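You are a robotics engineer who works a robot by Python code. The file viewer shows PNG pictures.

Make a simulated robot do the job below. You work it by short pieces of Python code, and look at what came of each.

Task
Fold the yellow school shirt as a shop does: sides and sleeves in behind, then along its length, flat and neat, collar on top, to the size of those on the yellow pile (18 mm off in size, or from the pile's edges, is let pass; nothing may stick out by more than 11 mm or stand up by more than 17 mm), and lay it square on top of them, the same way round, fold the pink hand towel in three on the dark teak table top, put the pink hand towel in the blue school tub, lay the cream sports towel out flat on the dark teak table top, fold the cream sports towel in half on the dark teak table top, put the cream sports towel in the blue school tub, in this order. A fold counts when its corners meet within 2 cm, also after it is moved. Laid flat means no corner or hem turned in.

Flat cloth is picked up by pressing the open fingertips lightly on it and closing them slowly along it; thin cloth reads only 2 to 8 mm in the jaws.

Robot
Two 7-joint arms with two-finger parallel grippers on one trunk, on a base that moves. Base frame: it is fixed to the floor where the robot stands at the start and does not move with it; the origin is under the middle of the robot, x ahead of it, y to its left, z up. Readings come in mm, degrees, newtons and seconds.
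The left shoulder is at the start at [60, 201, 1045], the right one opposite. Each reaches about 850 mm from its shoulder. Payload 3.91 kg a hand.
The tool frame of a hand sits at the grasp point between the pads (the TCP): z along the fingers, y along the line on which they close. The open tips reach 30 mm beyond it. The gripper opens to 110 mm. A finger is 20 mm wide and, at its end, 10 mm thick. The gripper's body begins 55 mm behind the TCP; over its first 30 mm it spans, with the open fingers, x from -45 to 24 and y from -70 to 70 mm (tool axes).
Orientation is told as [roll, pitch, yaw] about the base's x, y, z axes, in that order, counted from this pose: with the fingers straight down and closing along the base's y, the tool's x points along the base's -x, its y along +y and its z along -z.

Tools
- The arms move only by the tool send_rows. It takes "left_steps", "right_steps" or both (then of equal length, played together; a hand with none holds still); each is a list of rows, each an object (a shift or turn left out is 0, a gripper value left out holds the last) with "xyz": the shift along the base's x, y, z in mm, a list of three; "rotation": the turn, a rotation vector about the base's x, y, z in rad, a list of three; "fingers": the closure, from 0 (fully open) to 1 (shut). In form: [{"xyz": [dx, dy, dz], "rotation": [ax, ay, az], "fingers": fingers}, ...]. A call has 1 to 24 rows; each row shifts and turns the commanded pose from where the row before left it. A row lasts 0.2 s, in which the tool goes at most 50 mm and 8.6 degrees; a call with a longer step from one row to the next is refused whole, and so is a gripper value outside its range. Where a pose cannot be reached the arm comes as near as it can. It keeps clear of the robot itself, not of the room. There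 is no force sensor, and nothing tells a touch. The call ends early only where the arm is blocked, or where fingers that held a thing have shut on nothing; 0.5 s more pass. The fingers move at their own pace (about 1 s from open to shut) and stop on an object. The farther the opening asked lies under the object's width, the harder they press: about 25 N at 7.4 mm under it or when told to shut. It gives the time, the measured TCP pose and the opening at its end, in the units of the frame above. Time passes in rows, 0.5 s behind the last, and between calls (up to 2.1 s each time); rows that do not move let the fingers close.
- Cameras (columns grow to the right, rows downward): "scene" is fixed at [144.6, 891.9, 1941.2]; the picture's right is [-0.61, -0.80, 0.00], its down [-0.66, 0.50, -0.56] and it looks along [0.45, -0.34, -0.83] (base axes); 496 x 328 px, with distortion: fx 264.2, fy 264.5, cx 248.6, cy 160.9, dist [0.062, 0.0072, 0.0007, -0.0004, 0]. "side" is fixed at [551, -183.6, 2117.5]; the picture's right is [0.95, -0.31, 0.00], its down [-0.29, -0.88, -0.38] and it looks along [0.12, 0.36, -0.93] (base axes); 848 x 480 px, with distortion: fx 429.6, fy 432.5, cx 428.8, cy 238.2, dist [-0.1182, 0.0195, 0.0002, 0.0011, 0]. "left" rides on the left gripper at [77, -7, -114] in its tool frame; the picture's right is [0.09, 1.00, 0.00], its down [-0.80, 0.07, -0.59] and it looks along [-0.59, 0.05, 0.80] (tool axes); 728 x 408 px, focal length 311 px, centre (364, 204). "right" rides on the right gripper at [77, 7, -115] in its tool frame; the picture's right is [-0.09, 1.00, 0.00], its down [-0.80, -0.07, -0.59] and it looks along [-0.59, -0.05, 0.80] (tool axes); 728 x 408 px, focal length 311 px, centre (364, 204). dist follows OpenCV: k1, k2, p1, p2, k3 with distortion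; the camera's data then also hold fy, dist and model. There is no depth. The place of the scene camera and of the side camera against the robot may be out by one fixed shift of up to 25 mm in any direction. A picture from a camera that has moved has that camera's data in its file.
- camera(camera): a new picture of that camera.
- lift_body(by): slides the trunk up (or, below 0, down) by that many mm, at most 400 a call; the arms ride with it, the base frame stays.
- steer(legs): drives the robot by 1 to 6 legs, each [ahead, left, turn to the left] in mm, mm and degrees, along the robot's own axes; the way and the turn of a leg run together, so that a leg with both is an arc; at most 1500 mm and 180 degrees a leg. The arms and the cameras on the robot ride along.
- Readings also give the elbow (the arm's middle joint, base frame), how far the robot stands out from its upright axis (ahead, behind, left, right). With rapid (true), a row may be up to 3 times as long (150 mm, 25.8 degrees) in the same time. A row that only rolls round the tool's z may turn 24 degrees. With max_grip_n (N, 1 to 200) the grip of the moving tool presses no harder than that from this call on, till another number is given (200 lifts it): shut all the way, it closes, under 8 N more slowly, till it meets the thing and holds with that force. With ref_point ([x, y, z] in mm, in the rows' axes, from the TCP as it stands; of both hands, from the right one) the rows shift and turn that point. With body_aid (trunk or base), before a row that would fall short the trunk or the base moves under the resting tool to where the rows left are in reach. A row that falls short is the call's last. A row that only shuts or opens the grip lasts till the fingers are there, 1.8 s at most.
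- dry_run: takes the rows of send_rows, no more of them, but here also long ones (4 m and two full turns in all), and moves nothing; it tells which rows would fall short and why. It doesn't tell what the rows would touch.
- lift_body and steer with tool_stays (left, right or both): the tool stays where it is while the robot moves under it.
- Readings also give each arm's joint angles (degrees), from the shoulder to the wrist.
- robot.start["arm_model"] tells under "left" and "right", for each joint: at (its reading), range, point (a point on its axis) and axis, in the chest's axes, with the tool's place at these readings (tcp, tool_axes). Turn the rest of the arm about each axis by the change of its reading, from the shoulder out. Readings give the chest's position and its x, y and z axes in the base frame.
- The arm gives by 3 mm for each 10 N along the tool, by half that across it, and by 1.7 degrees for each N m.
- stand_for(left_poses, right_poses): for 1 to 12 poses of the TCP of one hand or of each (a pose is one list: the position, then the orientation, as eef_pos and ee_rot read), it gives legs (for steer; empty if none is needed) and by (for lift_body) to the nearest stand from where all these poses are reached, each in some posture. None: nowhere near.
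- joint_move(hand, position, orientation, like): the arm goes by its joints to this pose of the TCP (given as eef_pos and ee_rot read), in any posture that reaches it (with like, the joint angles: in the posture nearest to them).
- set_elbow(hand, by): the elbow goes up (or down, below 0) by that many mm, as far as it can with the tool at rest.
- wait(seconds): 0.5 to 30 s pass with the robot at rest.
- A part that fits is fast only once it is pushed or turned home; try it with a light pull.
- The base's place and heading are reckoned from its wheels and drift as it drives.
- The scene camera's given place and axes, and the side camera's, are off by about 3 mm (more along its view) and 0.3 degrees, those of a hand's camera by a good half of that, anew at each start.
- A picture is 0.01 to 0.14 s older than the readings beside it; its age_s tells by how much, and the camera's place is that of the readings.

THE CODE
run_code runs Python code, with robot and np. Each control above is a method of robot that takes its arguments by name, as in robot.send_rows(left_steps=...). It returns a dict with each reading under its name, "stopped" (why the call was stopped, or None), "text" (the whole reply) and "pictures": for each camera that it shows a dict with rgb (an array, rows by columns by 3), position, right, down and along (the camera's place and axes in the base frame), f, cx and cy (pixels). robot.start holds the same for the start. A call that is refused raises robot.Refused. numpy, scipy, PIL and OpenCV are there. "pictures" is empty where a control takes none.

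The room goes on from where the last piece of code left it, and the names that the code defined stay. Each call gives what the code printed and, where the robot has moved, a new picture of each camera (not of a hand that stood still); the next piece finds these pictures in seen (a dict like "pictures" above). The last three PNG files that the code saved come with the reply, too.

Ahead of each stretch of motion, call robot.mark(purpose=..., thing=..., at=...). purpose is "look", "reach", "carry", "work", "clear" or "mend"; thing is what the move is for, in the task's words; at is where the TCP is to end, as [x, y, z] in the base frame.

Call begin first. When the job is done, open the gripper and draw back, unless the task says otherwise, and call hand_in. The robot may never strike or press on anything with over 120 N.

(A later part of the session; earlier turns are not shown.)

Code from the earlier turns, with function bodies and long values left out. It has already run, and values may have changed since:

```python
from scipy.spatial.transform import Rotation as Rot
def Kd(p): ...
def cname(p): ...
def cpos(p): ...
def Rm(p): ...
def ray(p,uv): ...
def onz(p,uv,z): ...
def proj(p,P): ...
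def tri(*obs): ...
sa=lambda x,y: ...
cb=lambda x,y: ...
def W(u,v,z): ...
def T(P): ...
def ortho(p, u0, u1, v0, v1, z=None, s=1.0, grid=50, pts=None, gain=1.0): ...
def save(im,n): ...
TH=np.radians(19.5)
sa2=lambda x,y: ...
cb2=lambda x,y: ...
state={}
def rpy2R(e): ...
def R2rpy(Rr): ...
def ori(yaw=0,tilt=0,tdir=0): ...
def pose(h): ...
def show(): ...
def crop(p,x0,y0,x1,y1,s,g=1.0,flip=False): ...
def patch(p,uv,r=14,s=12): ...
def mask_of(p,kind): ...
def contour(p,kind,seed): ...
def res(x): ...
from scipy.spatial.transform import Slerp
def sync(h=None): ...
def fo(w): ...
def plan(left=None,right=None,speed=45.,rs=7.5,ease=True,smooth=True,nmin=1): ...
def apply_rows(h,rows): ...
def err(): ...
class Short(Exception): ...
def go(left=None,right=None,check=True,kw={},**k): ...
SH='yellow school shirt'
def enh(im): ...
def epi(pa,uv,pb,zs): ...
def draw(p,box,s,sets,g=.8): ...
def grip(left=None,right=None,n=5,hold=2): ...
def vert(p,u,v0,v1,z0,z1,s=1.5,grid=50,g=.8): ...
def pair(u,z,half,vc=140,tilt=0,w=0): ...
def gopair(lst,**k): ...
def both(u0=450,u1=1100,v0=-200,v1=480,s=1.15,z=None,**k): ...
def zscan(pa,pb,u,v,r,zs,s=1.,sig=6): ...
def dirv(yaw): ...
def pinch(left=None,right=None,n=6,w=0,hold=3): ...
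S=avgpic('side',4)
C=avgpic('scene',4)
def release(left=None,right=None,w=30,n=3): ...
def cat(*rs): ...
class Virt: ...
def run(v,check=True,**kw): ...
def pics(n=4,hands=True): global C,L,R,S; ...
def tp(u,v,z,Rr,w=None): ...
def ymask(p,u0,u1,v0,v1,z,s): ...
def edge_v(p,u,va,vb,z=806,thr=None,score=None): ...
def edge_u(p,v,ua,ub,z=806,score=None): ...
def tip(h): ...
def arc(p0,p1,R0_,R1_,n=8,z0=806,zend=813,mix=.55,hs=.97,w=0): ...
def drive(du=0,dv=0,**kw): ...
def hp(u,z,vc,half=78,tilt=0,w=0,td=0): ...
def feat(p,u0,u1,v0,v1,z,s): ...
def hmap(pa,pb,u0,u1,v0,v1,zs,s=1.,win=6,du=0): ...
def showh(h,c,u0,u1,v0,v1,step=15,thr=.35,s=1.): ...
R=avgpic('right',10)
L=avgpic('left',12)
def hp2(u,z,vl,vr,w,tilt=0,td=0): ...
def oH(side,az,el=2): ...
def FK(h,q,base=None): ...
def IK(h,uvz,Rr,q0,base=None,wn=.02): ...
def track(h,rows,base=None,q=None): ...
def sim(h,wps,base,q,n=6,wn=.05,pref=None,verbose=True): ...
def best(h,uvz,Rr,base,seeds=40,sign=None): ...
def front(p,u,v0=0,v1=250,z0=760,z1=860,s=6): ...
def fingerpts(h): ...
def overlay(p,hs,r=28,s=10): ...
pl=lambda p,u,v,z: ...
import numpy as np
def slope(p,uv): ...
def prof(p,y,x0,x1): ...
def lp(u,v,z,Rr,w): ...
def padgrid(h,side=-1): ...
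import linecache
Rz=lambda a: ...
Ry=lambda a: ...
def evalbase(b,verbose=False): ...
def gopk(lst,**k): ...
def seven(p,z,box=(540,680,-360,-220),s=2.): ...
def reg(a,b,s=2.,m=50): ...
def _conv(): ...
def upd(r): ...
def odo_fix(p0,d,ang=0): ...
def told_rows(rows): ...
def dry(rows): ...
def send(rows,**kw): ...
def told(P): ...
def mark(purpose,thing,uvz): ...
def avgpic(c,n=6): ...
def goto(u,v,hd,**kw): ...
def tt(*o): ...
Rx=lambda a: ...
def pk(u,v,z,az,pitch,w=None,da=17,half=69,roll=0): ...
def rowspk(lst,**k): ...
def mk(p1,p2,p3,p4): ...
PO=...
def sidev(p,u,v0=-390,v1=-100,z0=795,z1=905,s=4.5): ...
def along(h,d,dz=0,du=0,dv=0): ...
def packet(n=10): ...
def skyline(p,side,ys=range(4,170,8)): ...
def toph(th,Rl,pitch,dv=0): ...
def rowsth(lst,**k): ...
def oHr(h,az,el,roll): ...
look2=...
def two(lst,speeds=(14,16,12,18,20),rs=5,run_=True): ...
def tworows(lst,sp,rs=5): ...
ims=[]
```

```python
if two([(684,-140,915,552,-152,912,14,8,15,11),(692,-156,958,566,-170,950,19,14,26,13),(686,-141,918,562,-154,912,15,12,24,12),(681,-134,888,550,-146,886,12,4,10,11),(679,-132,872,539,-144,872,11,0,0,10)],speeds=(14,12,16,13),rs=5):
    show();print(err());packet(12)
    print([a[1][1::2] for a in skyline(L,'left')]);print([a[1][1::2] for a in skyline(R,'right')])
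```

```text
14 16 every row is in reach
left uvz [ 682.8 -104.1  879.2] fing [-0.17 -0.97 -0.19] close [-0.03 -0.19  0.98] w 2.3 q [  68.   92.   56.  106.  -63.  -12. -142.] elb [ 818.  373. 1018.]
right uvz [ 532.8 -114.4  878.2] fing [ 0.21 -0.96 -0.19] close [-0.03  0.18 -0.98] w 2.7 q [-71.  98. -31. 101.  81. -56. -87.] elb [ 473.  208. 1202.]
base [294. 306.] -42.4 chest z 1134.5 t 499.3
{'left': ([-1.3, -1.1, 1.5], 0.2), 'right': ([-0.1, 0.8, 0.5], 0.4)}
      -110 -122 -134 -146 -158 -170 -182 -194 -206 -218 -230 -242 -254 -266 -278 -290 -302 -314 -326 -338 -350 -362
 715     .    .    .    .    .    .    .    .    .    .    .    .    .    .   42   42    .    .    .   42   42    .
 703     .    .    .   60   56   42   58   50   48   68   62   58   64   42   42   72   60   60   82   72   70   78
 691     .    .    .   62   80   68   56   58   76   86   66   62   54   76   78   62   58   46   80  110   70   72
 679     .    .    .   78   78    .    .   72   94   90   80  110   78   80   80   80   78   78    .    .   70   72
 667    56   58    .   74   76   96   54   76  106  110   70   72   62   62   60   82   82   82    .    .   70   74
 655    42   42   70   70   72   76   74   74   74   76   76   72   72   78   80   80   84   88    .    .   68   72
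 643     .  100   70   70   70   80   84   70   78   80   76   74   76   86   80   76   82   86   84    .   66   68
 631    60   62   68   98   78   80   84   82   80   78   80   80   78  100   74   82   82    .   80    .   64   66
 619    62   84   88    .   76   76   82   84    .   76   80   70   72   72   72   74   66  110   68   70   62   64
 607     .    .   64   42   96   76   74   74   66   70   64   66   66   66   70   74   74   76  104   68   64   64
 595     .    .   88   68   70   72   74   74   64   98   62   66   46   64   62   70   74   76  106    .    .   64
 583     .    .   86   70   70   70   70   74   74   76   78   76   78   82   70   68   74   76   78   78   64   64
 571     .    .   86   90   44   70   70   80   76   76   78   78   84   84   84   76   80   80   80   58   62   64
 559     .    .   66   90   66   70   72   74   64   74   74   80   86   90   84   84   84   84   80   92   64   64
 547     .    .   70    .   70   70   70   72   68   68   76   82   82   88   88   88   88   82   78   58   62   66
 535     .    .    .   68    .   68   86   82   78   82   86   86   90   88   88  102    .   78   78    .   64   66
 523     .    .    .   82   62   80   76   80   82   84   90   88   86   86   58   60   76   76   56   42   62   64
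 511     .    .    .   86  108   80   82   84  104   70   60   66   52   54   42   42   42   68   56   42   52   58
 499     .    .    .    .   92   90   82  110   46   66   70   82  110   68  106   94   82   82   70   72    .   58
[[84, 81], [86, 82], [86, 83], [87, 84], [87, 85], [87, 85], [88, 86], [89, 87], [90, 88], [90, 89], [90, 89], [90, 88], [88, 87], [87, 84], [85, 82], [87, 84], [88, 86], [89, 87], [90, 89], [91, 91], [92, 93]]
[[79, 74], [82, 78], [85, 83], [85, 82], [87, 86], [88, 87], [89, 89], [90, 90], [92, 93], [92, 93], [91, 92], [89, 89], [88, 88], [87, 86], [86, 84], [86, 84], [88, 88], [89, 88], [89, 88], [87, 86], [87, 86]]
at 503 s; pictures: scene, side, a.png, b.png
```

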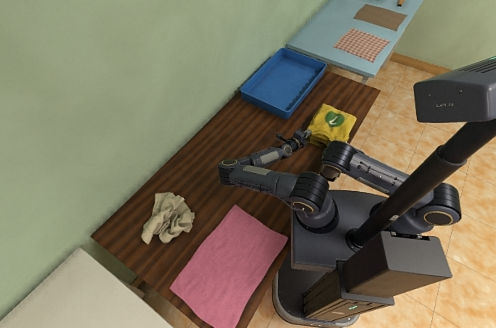

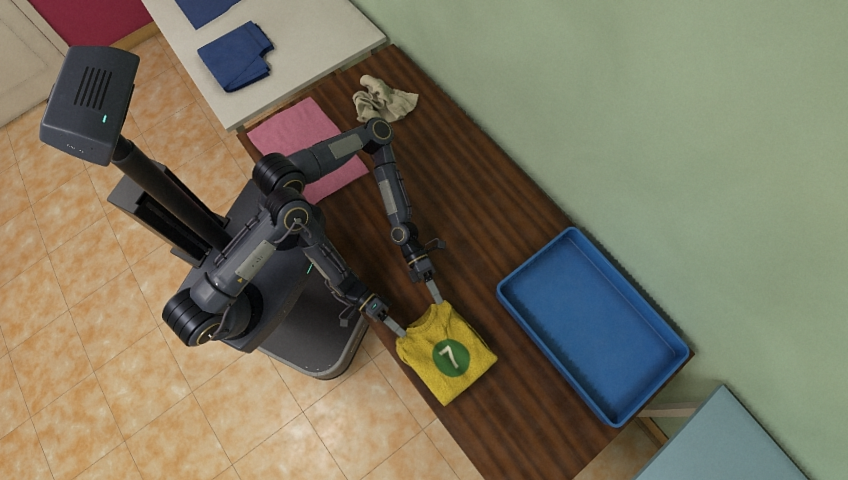

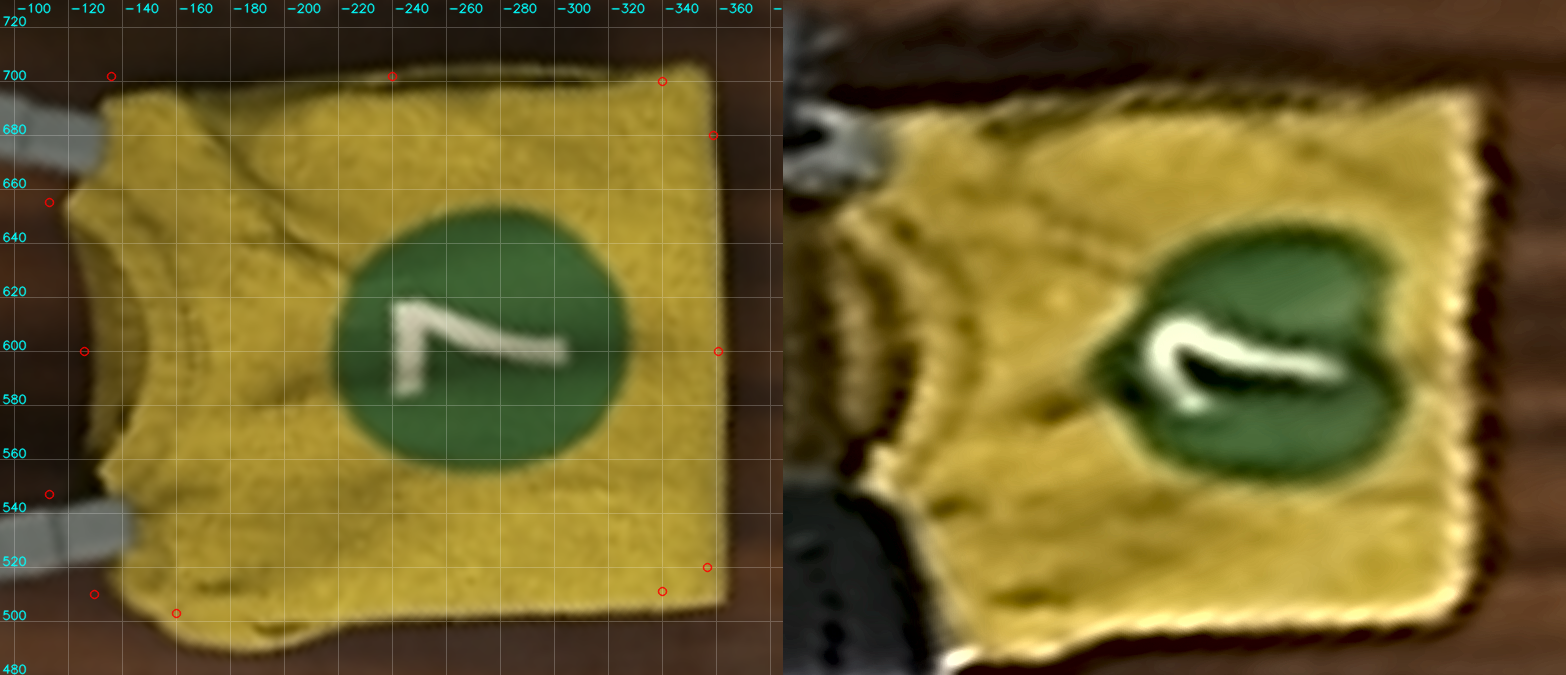

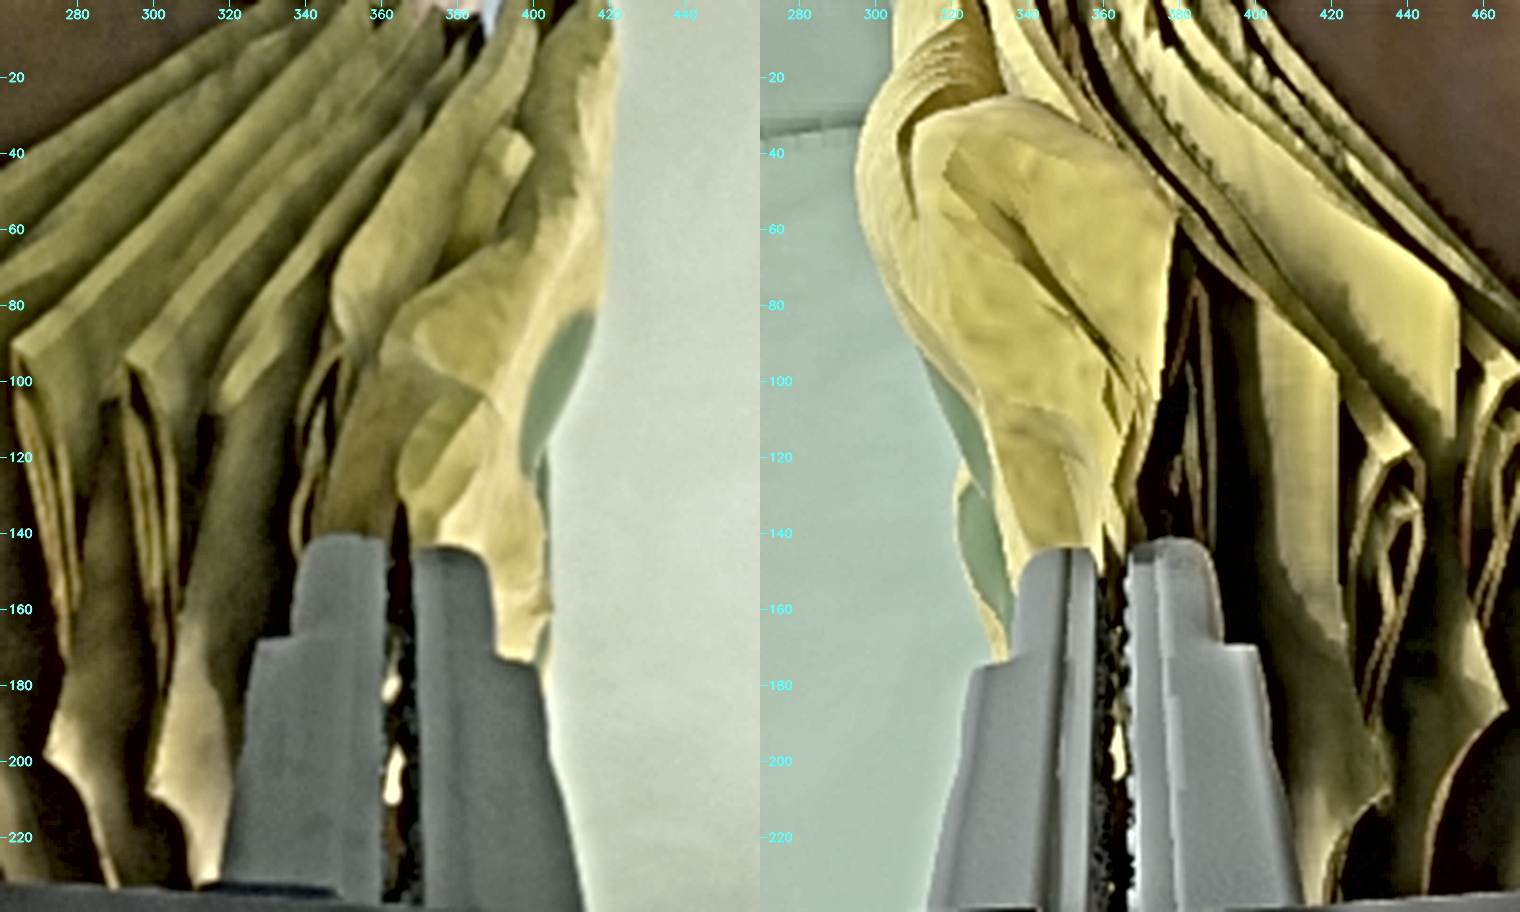

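```python
mark('mend',SH,(578,-208,1045))
if two([(672,-142,925,556,-155,922,15,12,20,12),(668,-168,985,575,-190,990,22,24,33,14),(666,-203,1026,584,-234,1036,27,28,35,15)],speeds=(20,18,22,16),rs=5.5):
    show();print(err());look2()
    save(np.hstack([enh(crop(L,100,0,470,260,2.2,.6)),enh(crop(R,280,0,650,260,2.2,.7))]),'b.png')
```

```text
20 13 every row is in reach
left uvz [ 671.5 -178.9 1041.3] fing [-0.23 -0.86 -0.45] close [ 0.35 -0.51  0.79] w 2.3 q [  37.   51.   47.  102.  -15.   -2. -114.] elb [ 795.  264. 1280.]
right uvz [ 576.9 -207.4 1049.8] fing [ 0.26 -0.85 -0.45] close [ 0.44  0.52 -0.73] w 2.7 q [-62.  61. -38. 100.  78. -30. -91.] elb [ 379.  120. 1377.]
base [294. 306.] -42.4 chest z 1134.5 t 506.2
{'left': ([-1.4, -1.7, 1.7], 0.3), 'right': ([0.7, 1.1, 0.2], 0.2)}
at 506 s; pictures: scene, right, left, side, a.png, b.png
```

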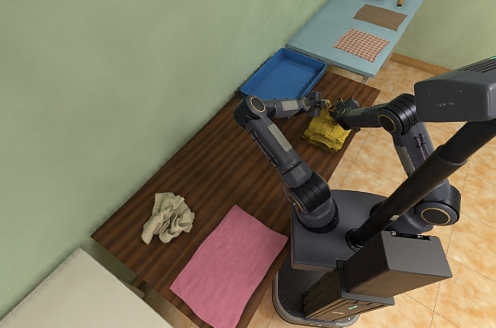

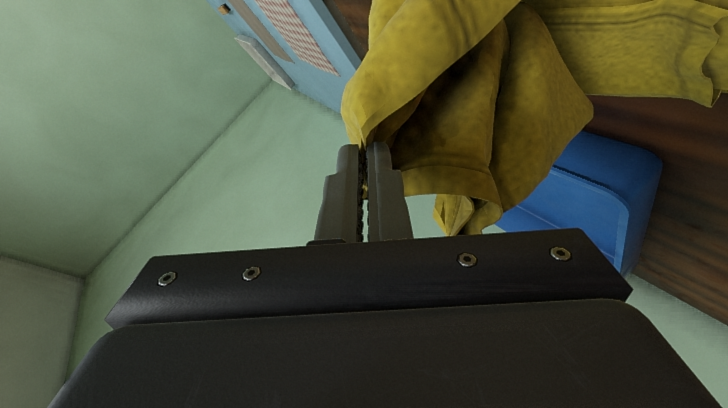

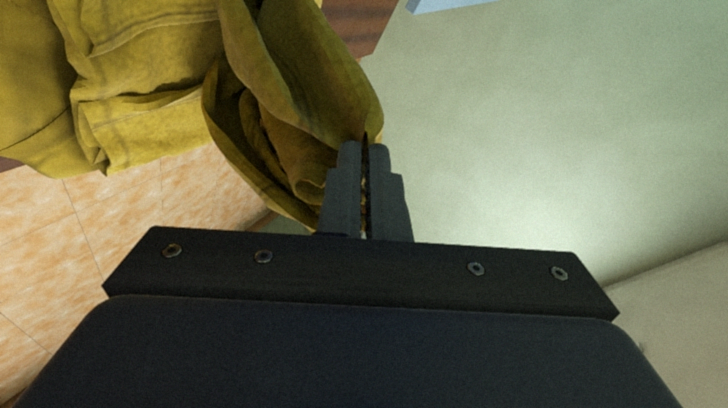

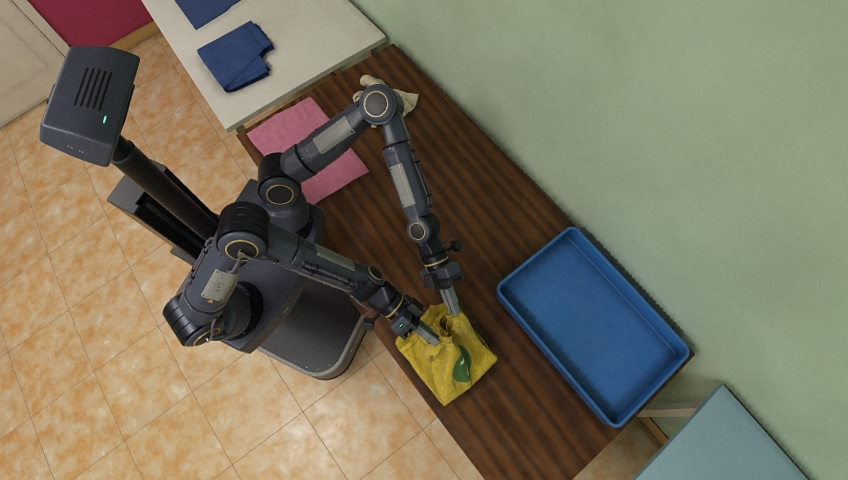

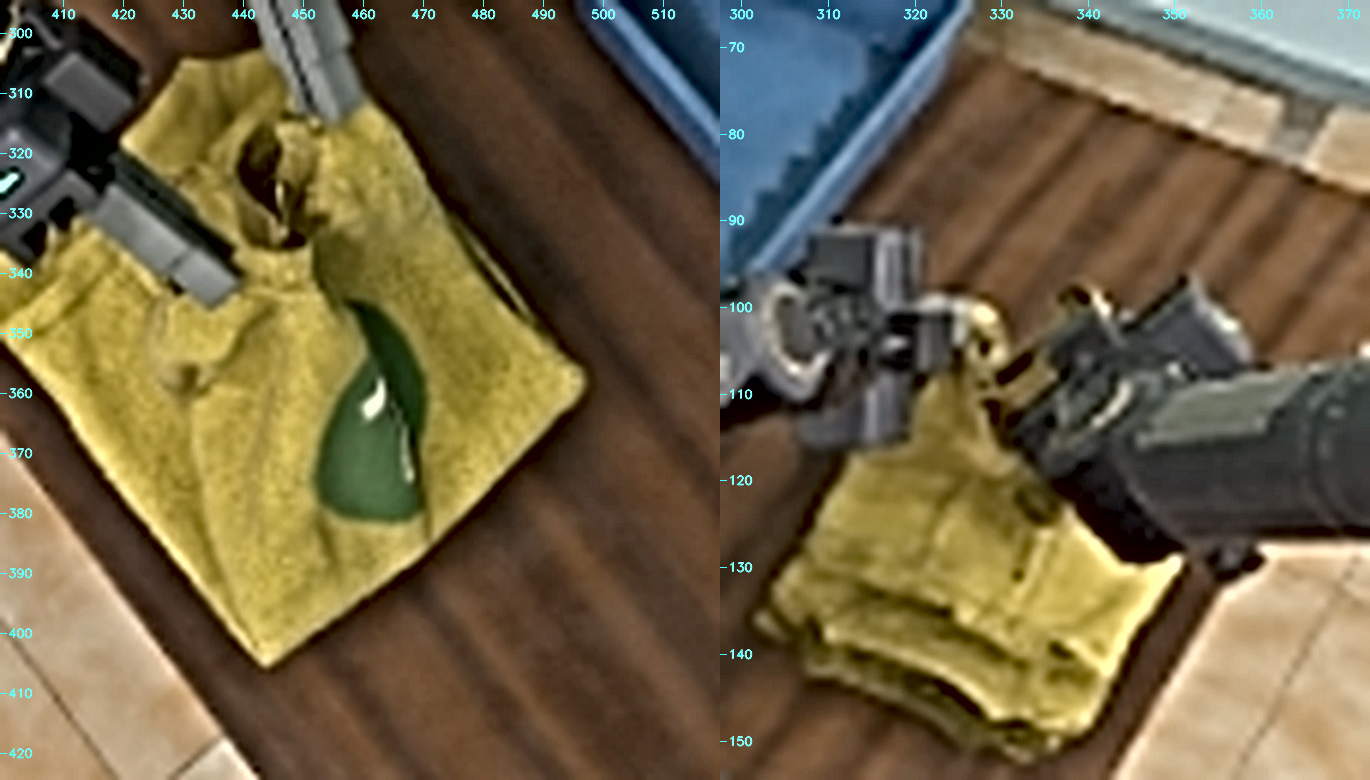

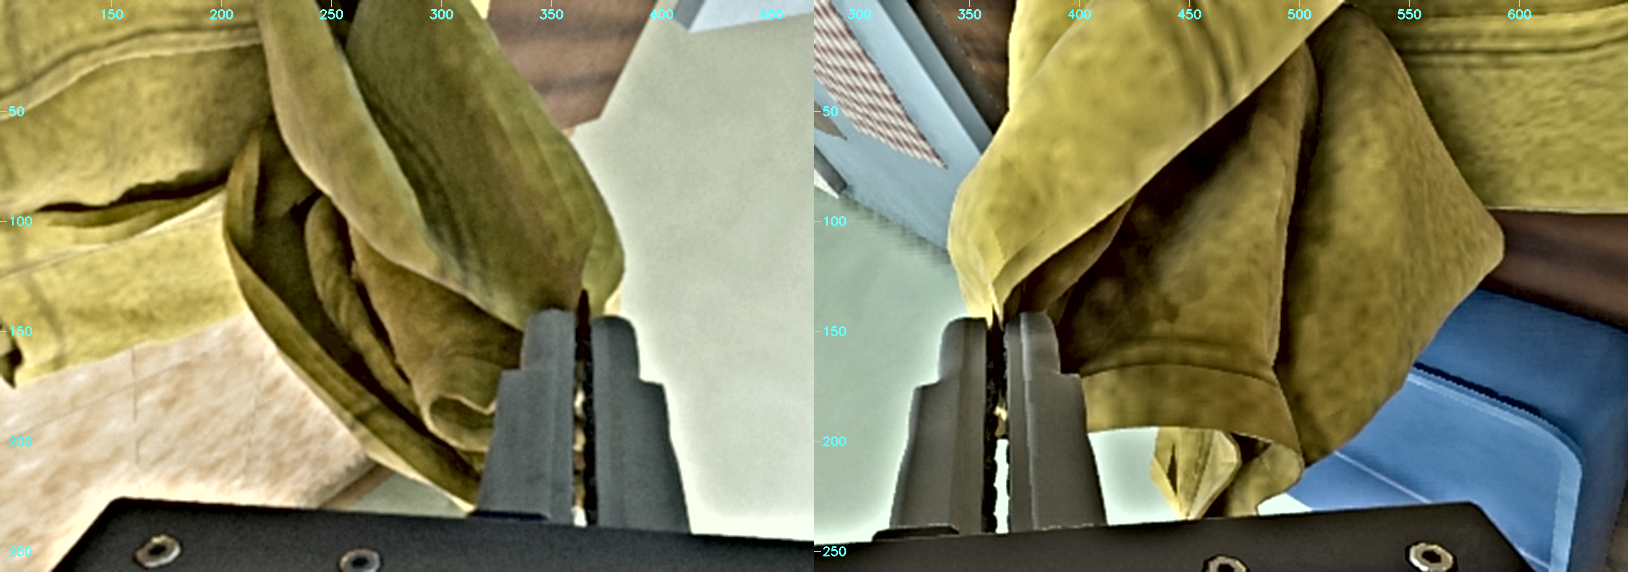

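```python
mark('mend',SH,(535,-115,877))
if two([(662,-172,985,570,-196,990,22,28,35,14),(660,-150,938,568,-166,936,18,26,33,14),(669,-138,900,555,-152,900,14,15,20,12),(679,-132,872,540,-144,872,11,0,0,10)],speeds=(14,12,16,13),rs=4.5):
    show();print(err());packet(12)
    print([a[1][1::2] for a in skyline(L,'left')]);print([a[1][1::2] for a in skyline(R,'right')])
```

```text
14 18 every row is in reach
left uvz [ 683.  -104.1  878.7] fing [-0.17 -0.97 -0.19] close [-0.03 -0.19  0.98] w 2.3 q [  69.   93.   57.  105.  -62.  -11. -145.] elb [ 814.  377. 1010.]
right uvz [ 534.4 -114.4  878.5] fing [ 0.21 -0.96 -0.19] close [-0.04  0.19 -0.98] w 2.6 q [-70.  97. -30. 101.  80. -56. -88.] elb [ 473.  203. 1206.]
base [294. 306.] -42.4 chest z 1135.0 t 510.5
{'left': ([-1.1, -1.1, 1.0], 0.2), 'right': ([0.5, 0.8, 0.8], 0.2)}
      -110 -122 -134 -146 -158 -170 -182 -194 -206 -218 -230 -242 -254 -266 -278 -290 -302 -314 -326 -338 -350 -362
 715     .    .    .    .    .    .    .    .    .    .    .    .   42   42   42   42    .    .    .    .   42    .
 703     .    .    .   58   54   52   48   42   46   58   50   54   66   64   52   42   42   58   60   70   68   72
 691     .    .    .   76   70   60   50   44   74   72   70   68   76   76   76   56   54   42   78   72   70   72
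 679     .    .    .   78   76   76    .   84   76   78   78  108  102  100   82   94   84   84   76  110   70   74
 667    44   44   76    .   82  102    .   74   88  110  110   76    .   80   80   78   76   80   64    .   70   72
 655    44   70   72   70   76    .    .   76   78   78   74   70   68   78   82   82   80   80  106    .   68   70
 643     .  100   70   74   76    .   80    .   80   76   76   74   82   90   84   78   82   84   80    .   66   68
 631    62   64   46  100   78   80    .   82   86   76   80   80   82   84   86   78   78  102   80   94   64   66
 619    88   86   88   46   74   78   80   82   70   70    .   66   76   76   72   68   66  110   66   64   62   64
 607     .    .   90   70   52   78   80   78   70   70   66   78   76   76   72   70   70   72   62   68   62   62
 595     .    .   88   92   96   78   80   78   80  108   76   78   80   68   72   68   70   72  106  108   60   62
 583     .    .   86   70   72   76    .   64   64  110   76   78   82   82  106   72   76   78   78  110   60   62
 571     .    .   84   70   48   72   66   70   68   74   78   84   84   84   82   76   84   84   82    .   62   64
 559     .    .    .   86    .   72   74   72   82   74   74   82   80   82   82   88   88   86   78   70   64   66
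 547     .    .   84   74    .   70   70    .   72   74   82   84   82   84   86   90   82   80   80   52   64   66
 535     .    .    .   82    .    .   76   76   72   84   88   88   84    .   86    .    .   76   78    .   64   66
 523     .    .    .   96    .  110   78   78   86   86   88   90   90   66    .   72   74   74   56   44   62   64
 511     .    .    .   96  108  104   78   78   78   76  102   92   80   70   44   62   82   78   56   42   54   58
 499     .    .    .    .    .   90   78   78  102   70   64   80   68   54   50   92   92   78   68   56    .   60
[[84, 80], [85, 82], [85, 83], [85, 83], [86, 83], [86, 84], [86, 84], [86, 84], [87, 85], [88, 87], [88, 87], [89, 88], [88, 87], [87, 85], [85, 83], [86, 84], [88, 87], [90, 90], [91, 92], [92, 93], [93, 95]]
[[77, 70], [79, 72], [83, 79], [86, 83], [84, 80], [89, 88], [90, 90], [90, 89], [92, 92], [92, 93], [92, 92], [91, 91], [89, 88], [88, 87], [88, 86], [86, 84], [87, 86], [88, 87], [88, 87], [87, 85], [86, 84]]
at 510 s; pictures: scene, right, left, side, a.png, b.png
```

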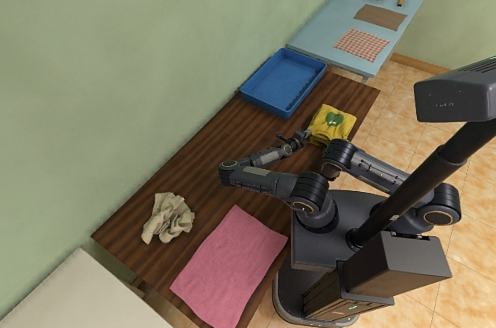

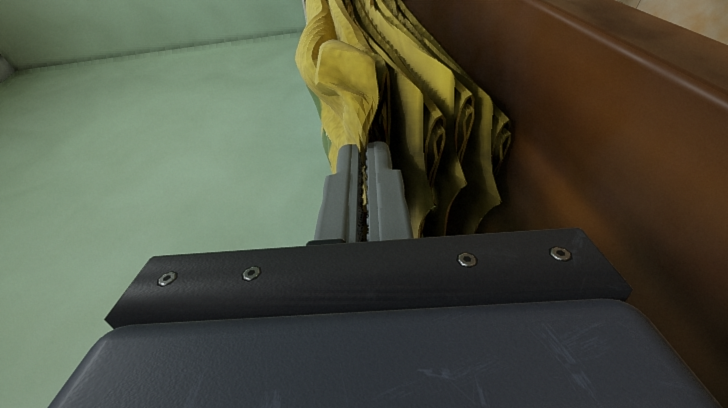

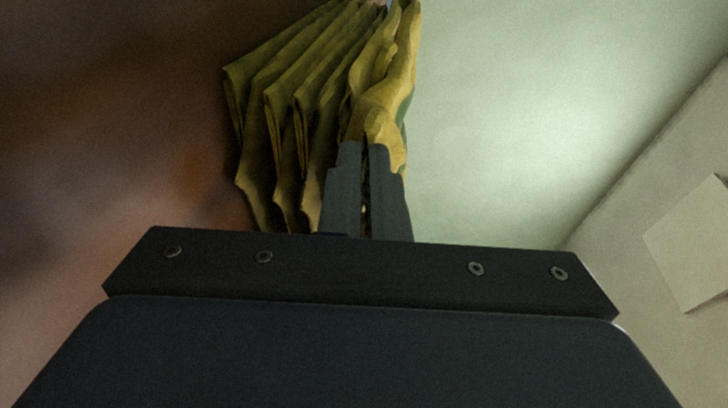

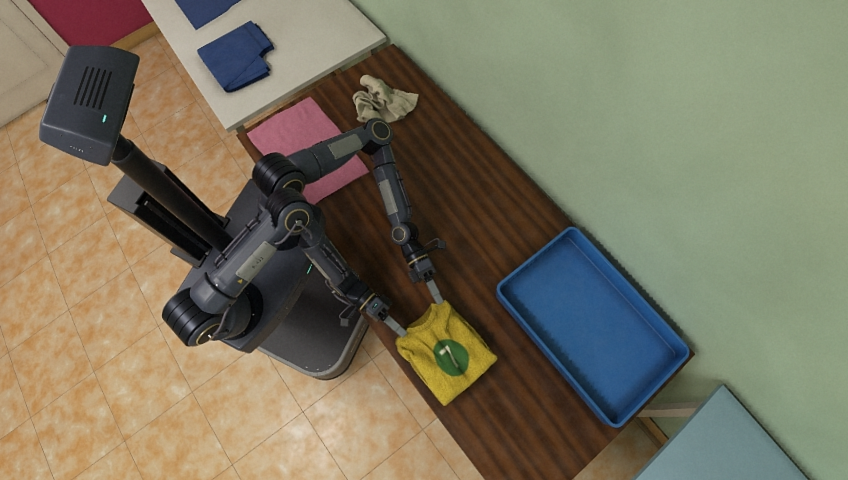

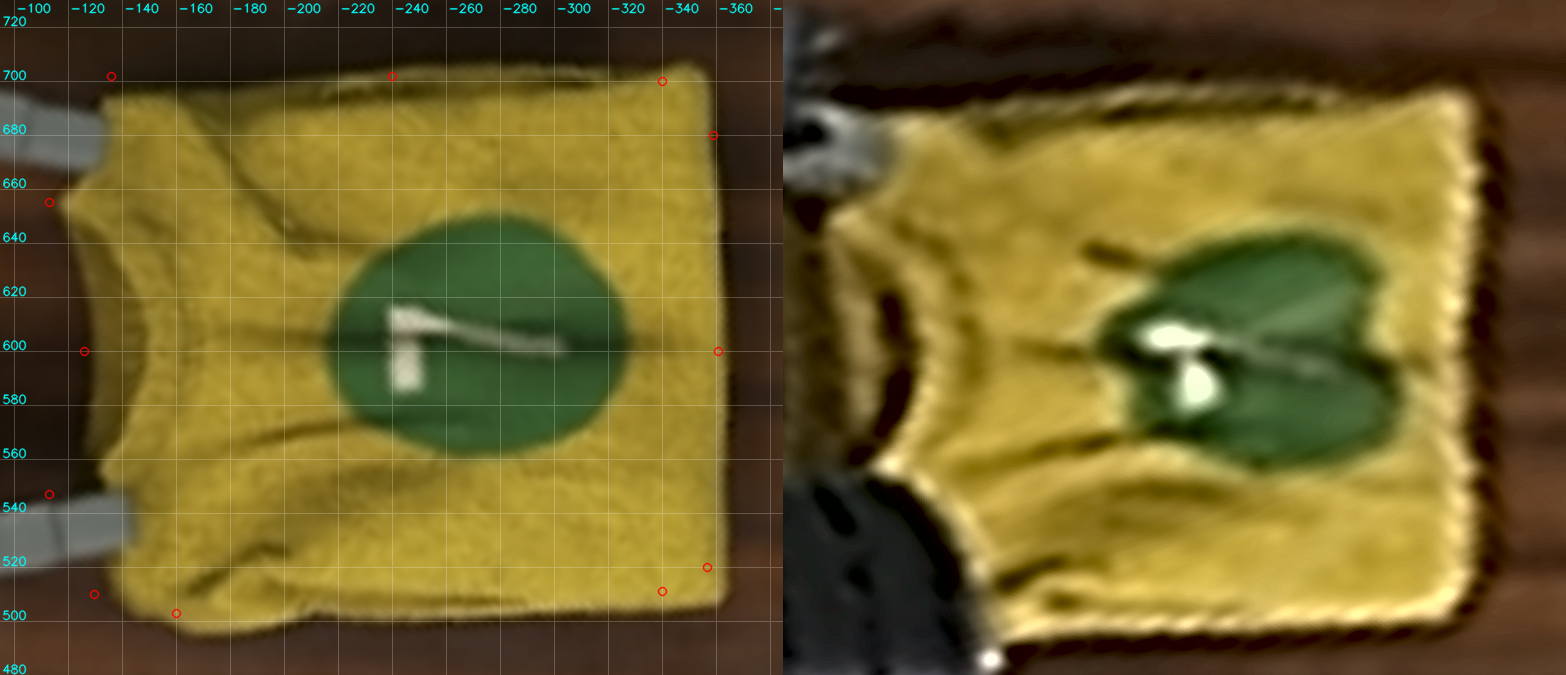

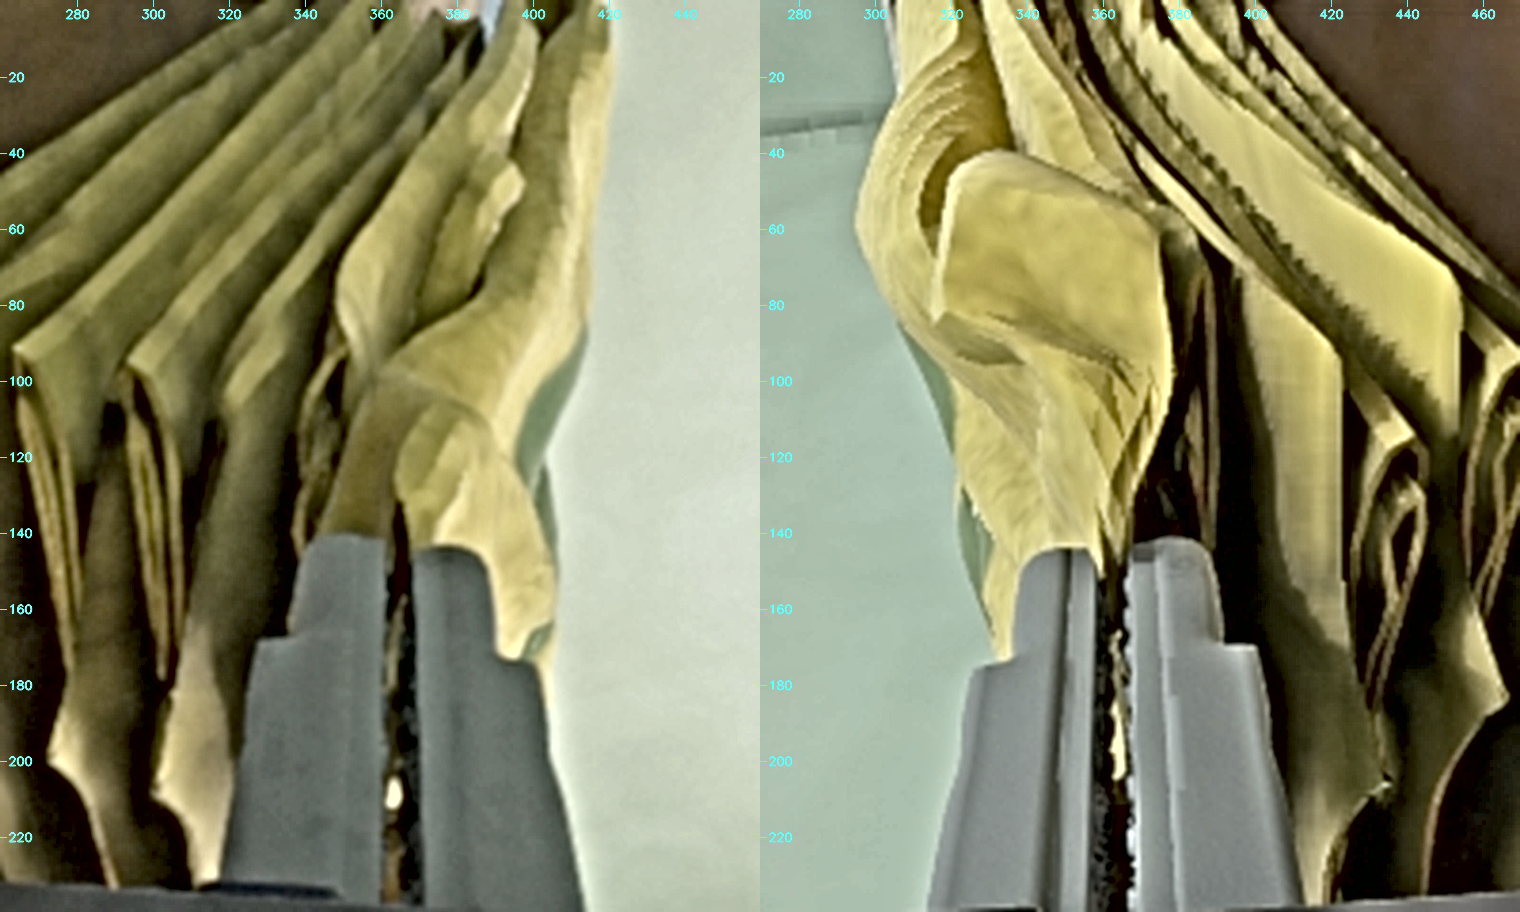

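```python
def simseq(b,seqs,q=None,wn=.03):
    out={}
    for h,ws in seqs.items():
        qq=np.array(state[h+'_joint angles']) if q is None else q[h].copy()
        prev=None
        for w in ws:
            steps=[w] if prev is None else [(np.array(prev[0])*(1-t)+np.array(w[0])*t,Slerp([0,1],Rot.from_matrix([prev[1],w[1]]))(t).as_matrix()) for t in(.33,.66,1)]
            for s_ in steps: qq,e=IK(h,s_[0],s_[1],qq,b,wn)
            pts=FK(h,qq,b)[2];print(h,np.round(w[0]),qq.round(),round(e,1),'elb',T(pts[3]).round(),'wr',T(pts[5]).round());prev=w
        out[h]=qq
    return out
A=(300,-60,1134,-62)
qs={'left':np.array([41,58,48,106,-28,-11,-108.]),'right':np.array([-66,72,-39,104,69,-37,-68.])}
simseq(A,{'left':[tp(665,-536,995,oHr('left',-103,35,25)),tp(675,-565,900,oHr('left',-96,70,10)),tp(678,-585,815,oH('left',-90,90)),tp(678,-570,806,oH('left',-90,90)),tp(600,-480,830,oH('left',-90,90))],
          'right':[tp(570,-536,985,oHr('right',-76,35,30)),tp(545,-555,895,oHr('right',-84,70,10)),tp(538,-572,815,oH('right',-90,90)),tp(530,-570,806,oH('right',-90,90)),tp(650,-480,830,oH('right',-90,90))]},qs)
```

```text
left [ 671. -512. 1012.] [  30.   45.   35.  107.  -21.   -3. -103.] 0.0 elb [ 773. -109. 1319.] wr [ 708. -348. 1130.]
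left [ 676. -555.  928.] [ -3.  56.   5.  79. -27.  31. -90.] 0.0 elb [ 680. -242. 1317.] wr [ 683. -485. 1121.]
left [ 678. -585.  845.] [ -6.  80.   3.  46. -27.  60. -96.] 0.0 elb [ 648. -316. 1205.] wr [ 678. -585. 1050.]
left [ 678. -570.  836.] [ -6.  78.   2.  51. -27.  56. -95.] 0.0 elb [ 653. -311. 1213.] wr [ 678. -570. 1041.]
left [ 600. -480.  860.] [-14.  63.  -1.  86. -29.  40. -81.] 0.0 elb [ 630. -282. 1304.] wr [ 600. -480. 1065.]
right [ 564. -512. 1002.] [ -63.   62.  -31.  104.   89.  -32. -100.] 0.0 elb [ 384. -238. 1376.] wr [ 523. -349. 1120.]
right [ 544. -545.  923.] [ -25.   60.    0.   87.  125.  -41. -171.] 0.0 elb [ 324. -414. 1336.] wr [ 537. -475. 1116.]
right [ 538. -572.  845.] [  12.   83.   51.   78.   90.  -70. -171.] 40.5 elb [ 232. -534. 1148.] wr [ 528. -531. 1048.]
right [ 530. -570.  836.] [  13.   83.   49.   79.   90.  -68. -171.] 38.5 elb [ 228. -535. 1148.] wr [ 521. -530. 1039.]
right [ 650. -480.  860.] [  -4.   94.   60.   62.   90.  -79. -171.] 20.4 elb [ 333. -490. 1121.] wr [ 639. -462. 1065.]
at 510 s; pictures: none, as the robot has not moved
```

```python
mark('mend',SH,(545,-555,842))
if two([(672,-142,925,556,-155,922,18,12,20,12),(666,-170,988,568,-178,978,32,26,35,13)],speeds=(20,18,22,16),rs=5.5):
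    b=state['robot x, y, heading'];bu,bv=T([b[0],b[1],0])[:2]
    goto(bu,bv-355,b[2]-np.degrees(TH))
    show();print(err(),tip('left'),tip('right'))
    pics(4)
    save(np.vstack([L['rgb'],R['rgb']]),'a.png')
    save(np.hstack([crop(S,400,300,600,480,4),overlay(S,['left','right'],r=18,s=10).transpose(0,1,2).reshape(360,2,360,3).transpose(1,0,2,3).reshape(720,360,3)]),'b.png')
```

```text
20 9 every row is in reach
left uvz [ 672.5 -502.1 1004.9] fing [-0.19 -0.83 -0.53] close [ 0.32 -0.56  0.76] w 2.3 q [  36.   48.   41.  108.   -8.   -6. -121.] elb [ 790.  -90. 1295.]
right uvz [ 563.  -509.1  993.5] fing [ 0.22 -0.82 -0.53] close [ 0.44  0.57 -0.69] w 2.7 q [-63.  64. -32. 106.  81. -34. -85.] elb [ 393. -226. 1367.]
base [294. -55.] -42.1 chest z 1135.1 t 516.2
{'left': ([-1.3, -1.2, 1.5], 0.1), 'right': ([-0.9, 0.2, -0.2], 0.3)} [ 668.12506981 -525.71611962  987.50212094] [ 570.55322557 -533.92711735  977.76540749]
at 517 s; pictures: scene, right, left, side, a.png, b.png
```

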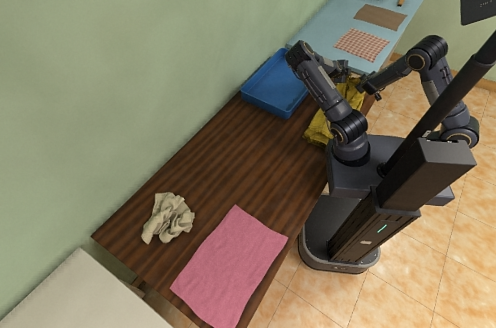

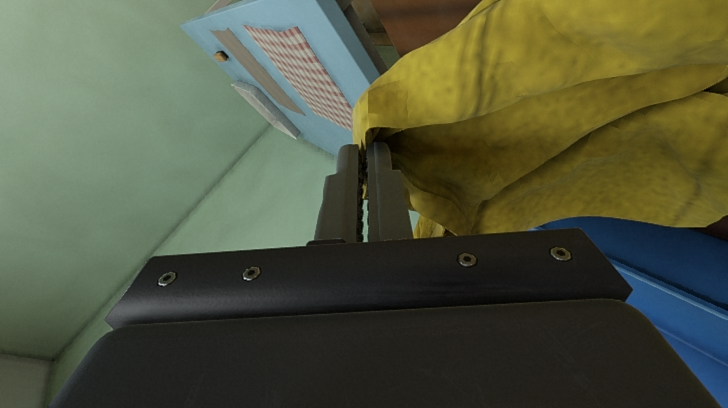

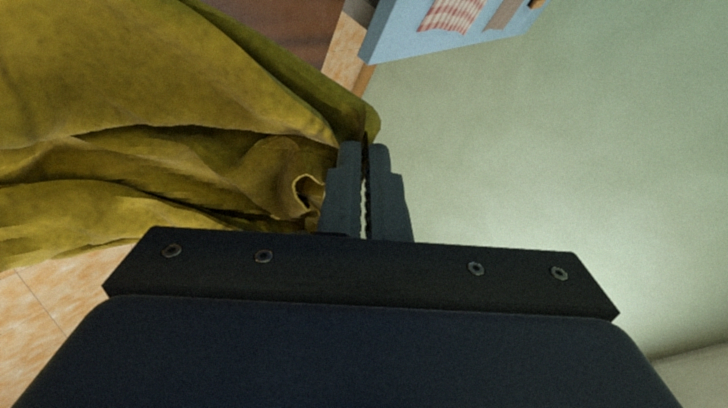

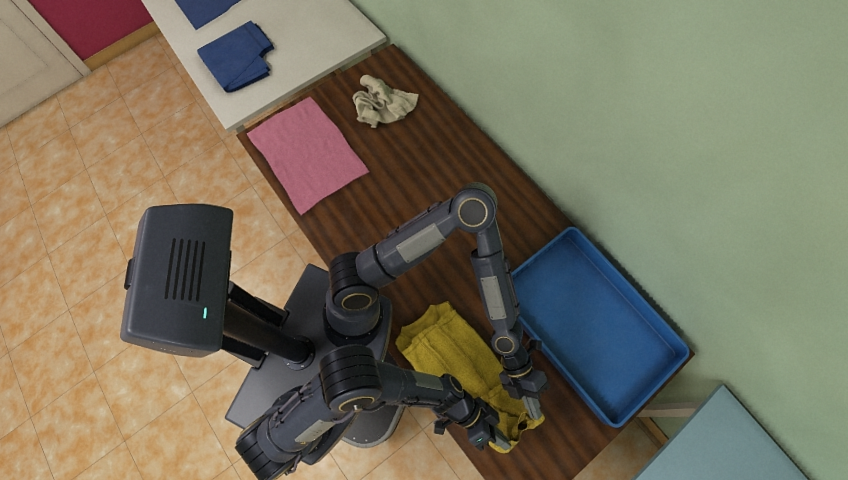

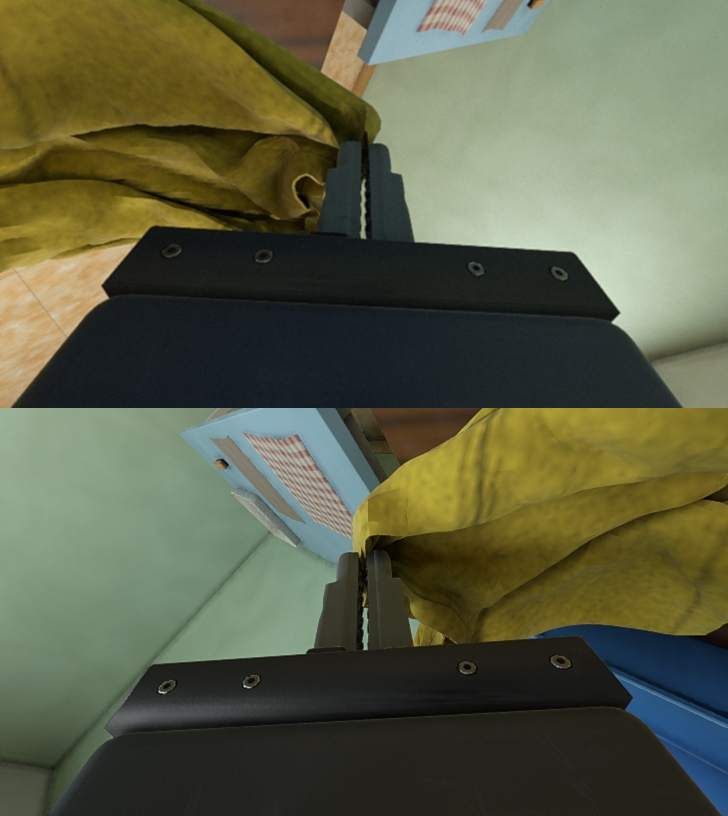

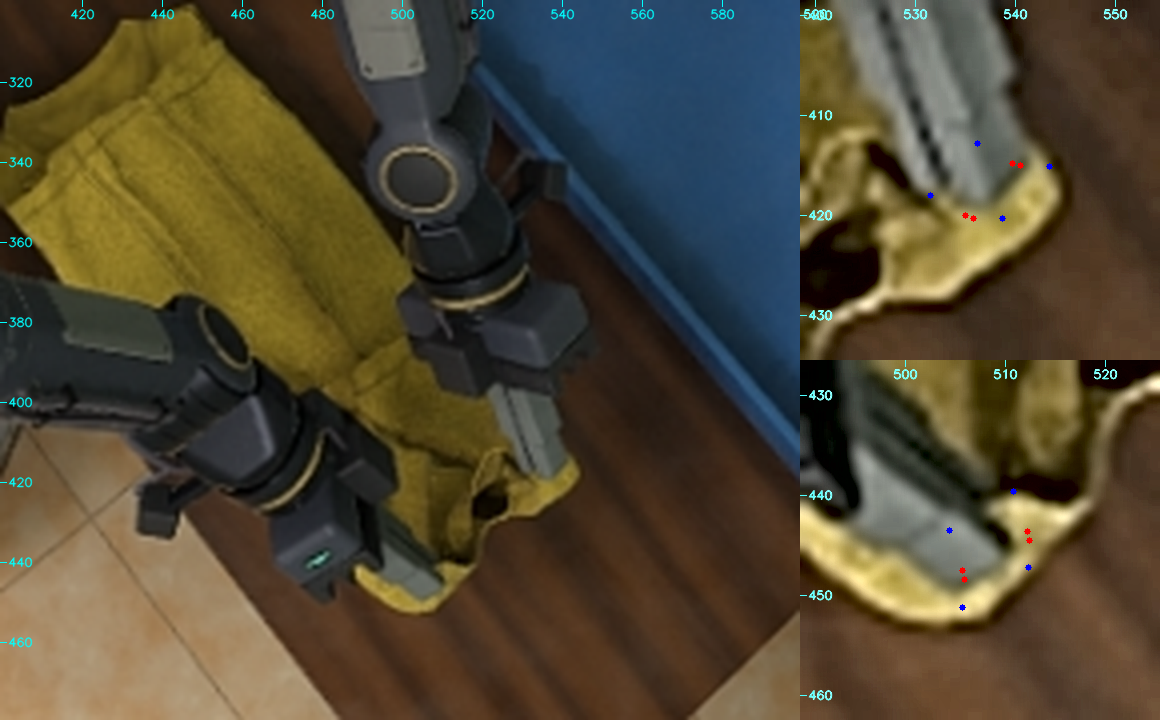

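```python
odo_fix((620,-530),(0,5))
def trygo(left=None,right=None,speeds=(20,18,22,16,24),rs=6,**k):
    for sp in speeds:
        rows=plan(left=left,right=right,speed=sp,rs=rs,**k);t=dry(rows)['text']
        if 'every row' in t: send(rows);return True
        print(sp,t[:200])
    return False
ok=trygo(left=[tp(676,-556,935,oHr('left',-98,48,12),0),tp(679,-574,865,oHr('left',-94,64,0),0),tp(679,-575,816,oHr('left',-92,72,0),0)],
         right=[tp(545,-552,925,oHr('right',-84,48,22),0),tp(537,-563,862,oHr('right',-92,64,10),0),tp(537,-563,816,oHr('right',-98,72,4),0)])
show();print(err())
def opened(n=6,z=815):
    pics(n);box=(460,760,-640,-100)
    save(np.hstack([enh(ortho(S,*box,z=z,s=1.5,grid=20)),enh(ortho(C,*box,z=z,s=1.5,grid=0))]),'a.png')
    box=(470,740,-630,-330)
    save(np.hstack([enh(ortho(L,*box,z=z,s=2.6,grid=20,gain=1.3)),enh(ortho(R,*box,z=z,s=2.6,grid=20))]),'b.png')
if ok: opened()
```

```text
left uvz [ 678.6 -566.4  845.7] fing [-0.01 -0.31 -0.95] close [-0.03 -0.95  0.31] w 2.3 q [ -11.   70.  -10.   70.   -6.   27. -109.] elb [ 637. -287. 1266.]
right uvz [ 537.1 -553.9  844.6] fing [-0.04 -0.31 -0.95] close [ 0.2   0.93 -0.31] w 2.7 q [ -22.   71.   -2.   79.  125.  -40. -165.] elb [ 354. -422. 1279.]
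base [294. -50.] -42.1 chest z 1134.6 t 520.2
{'left': ([-0.8, -0.7, 1.2], 0.3), 'right': ([-1.2, -0.1, 0.1], 0.2)}
at 520 s; pictures: scene, right, left, side, a.png, b.png
```

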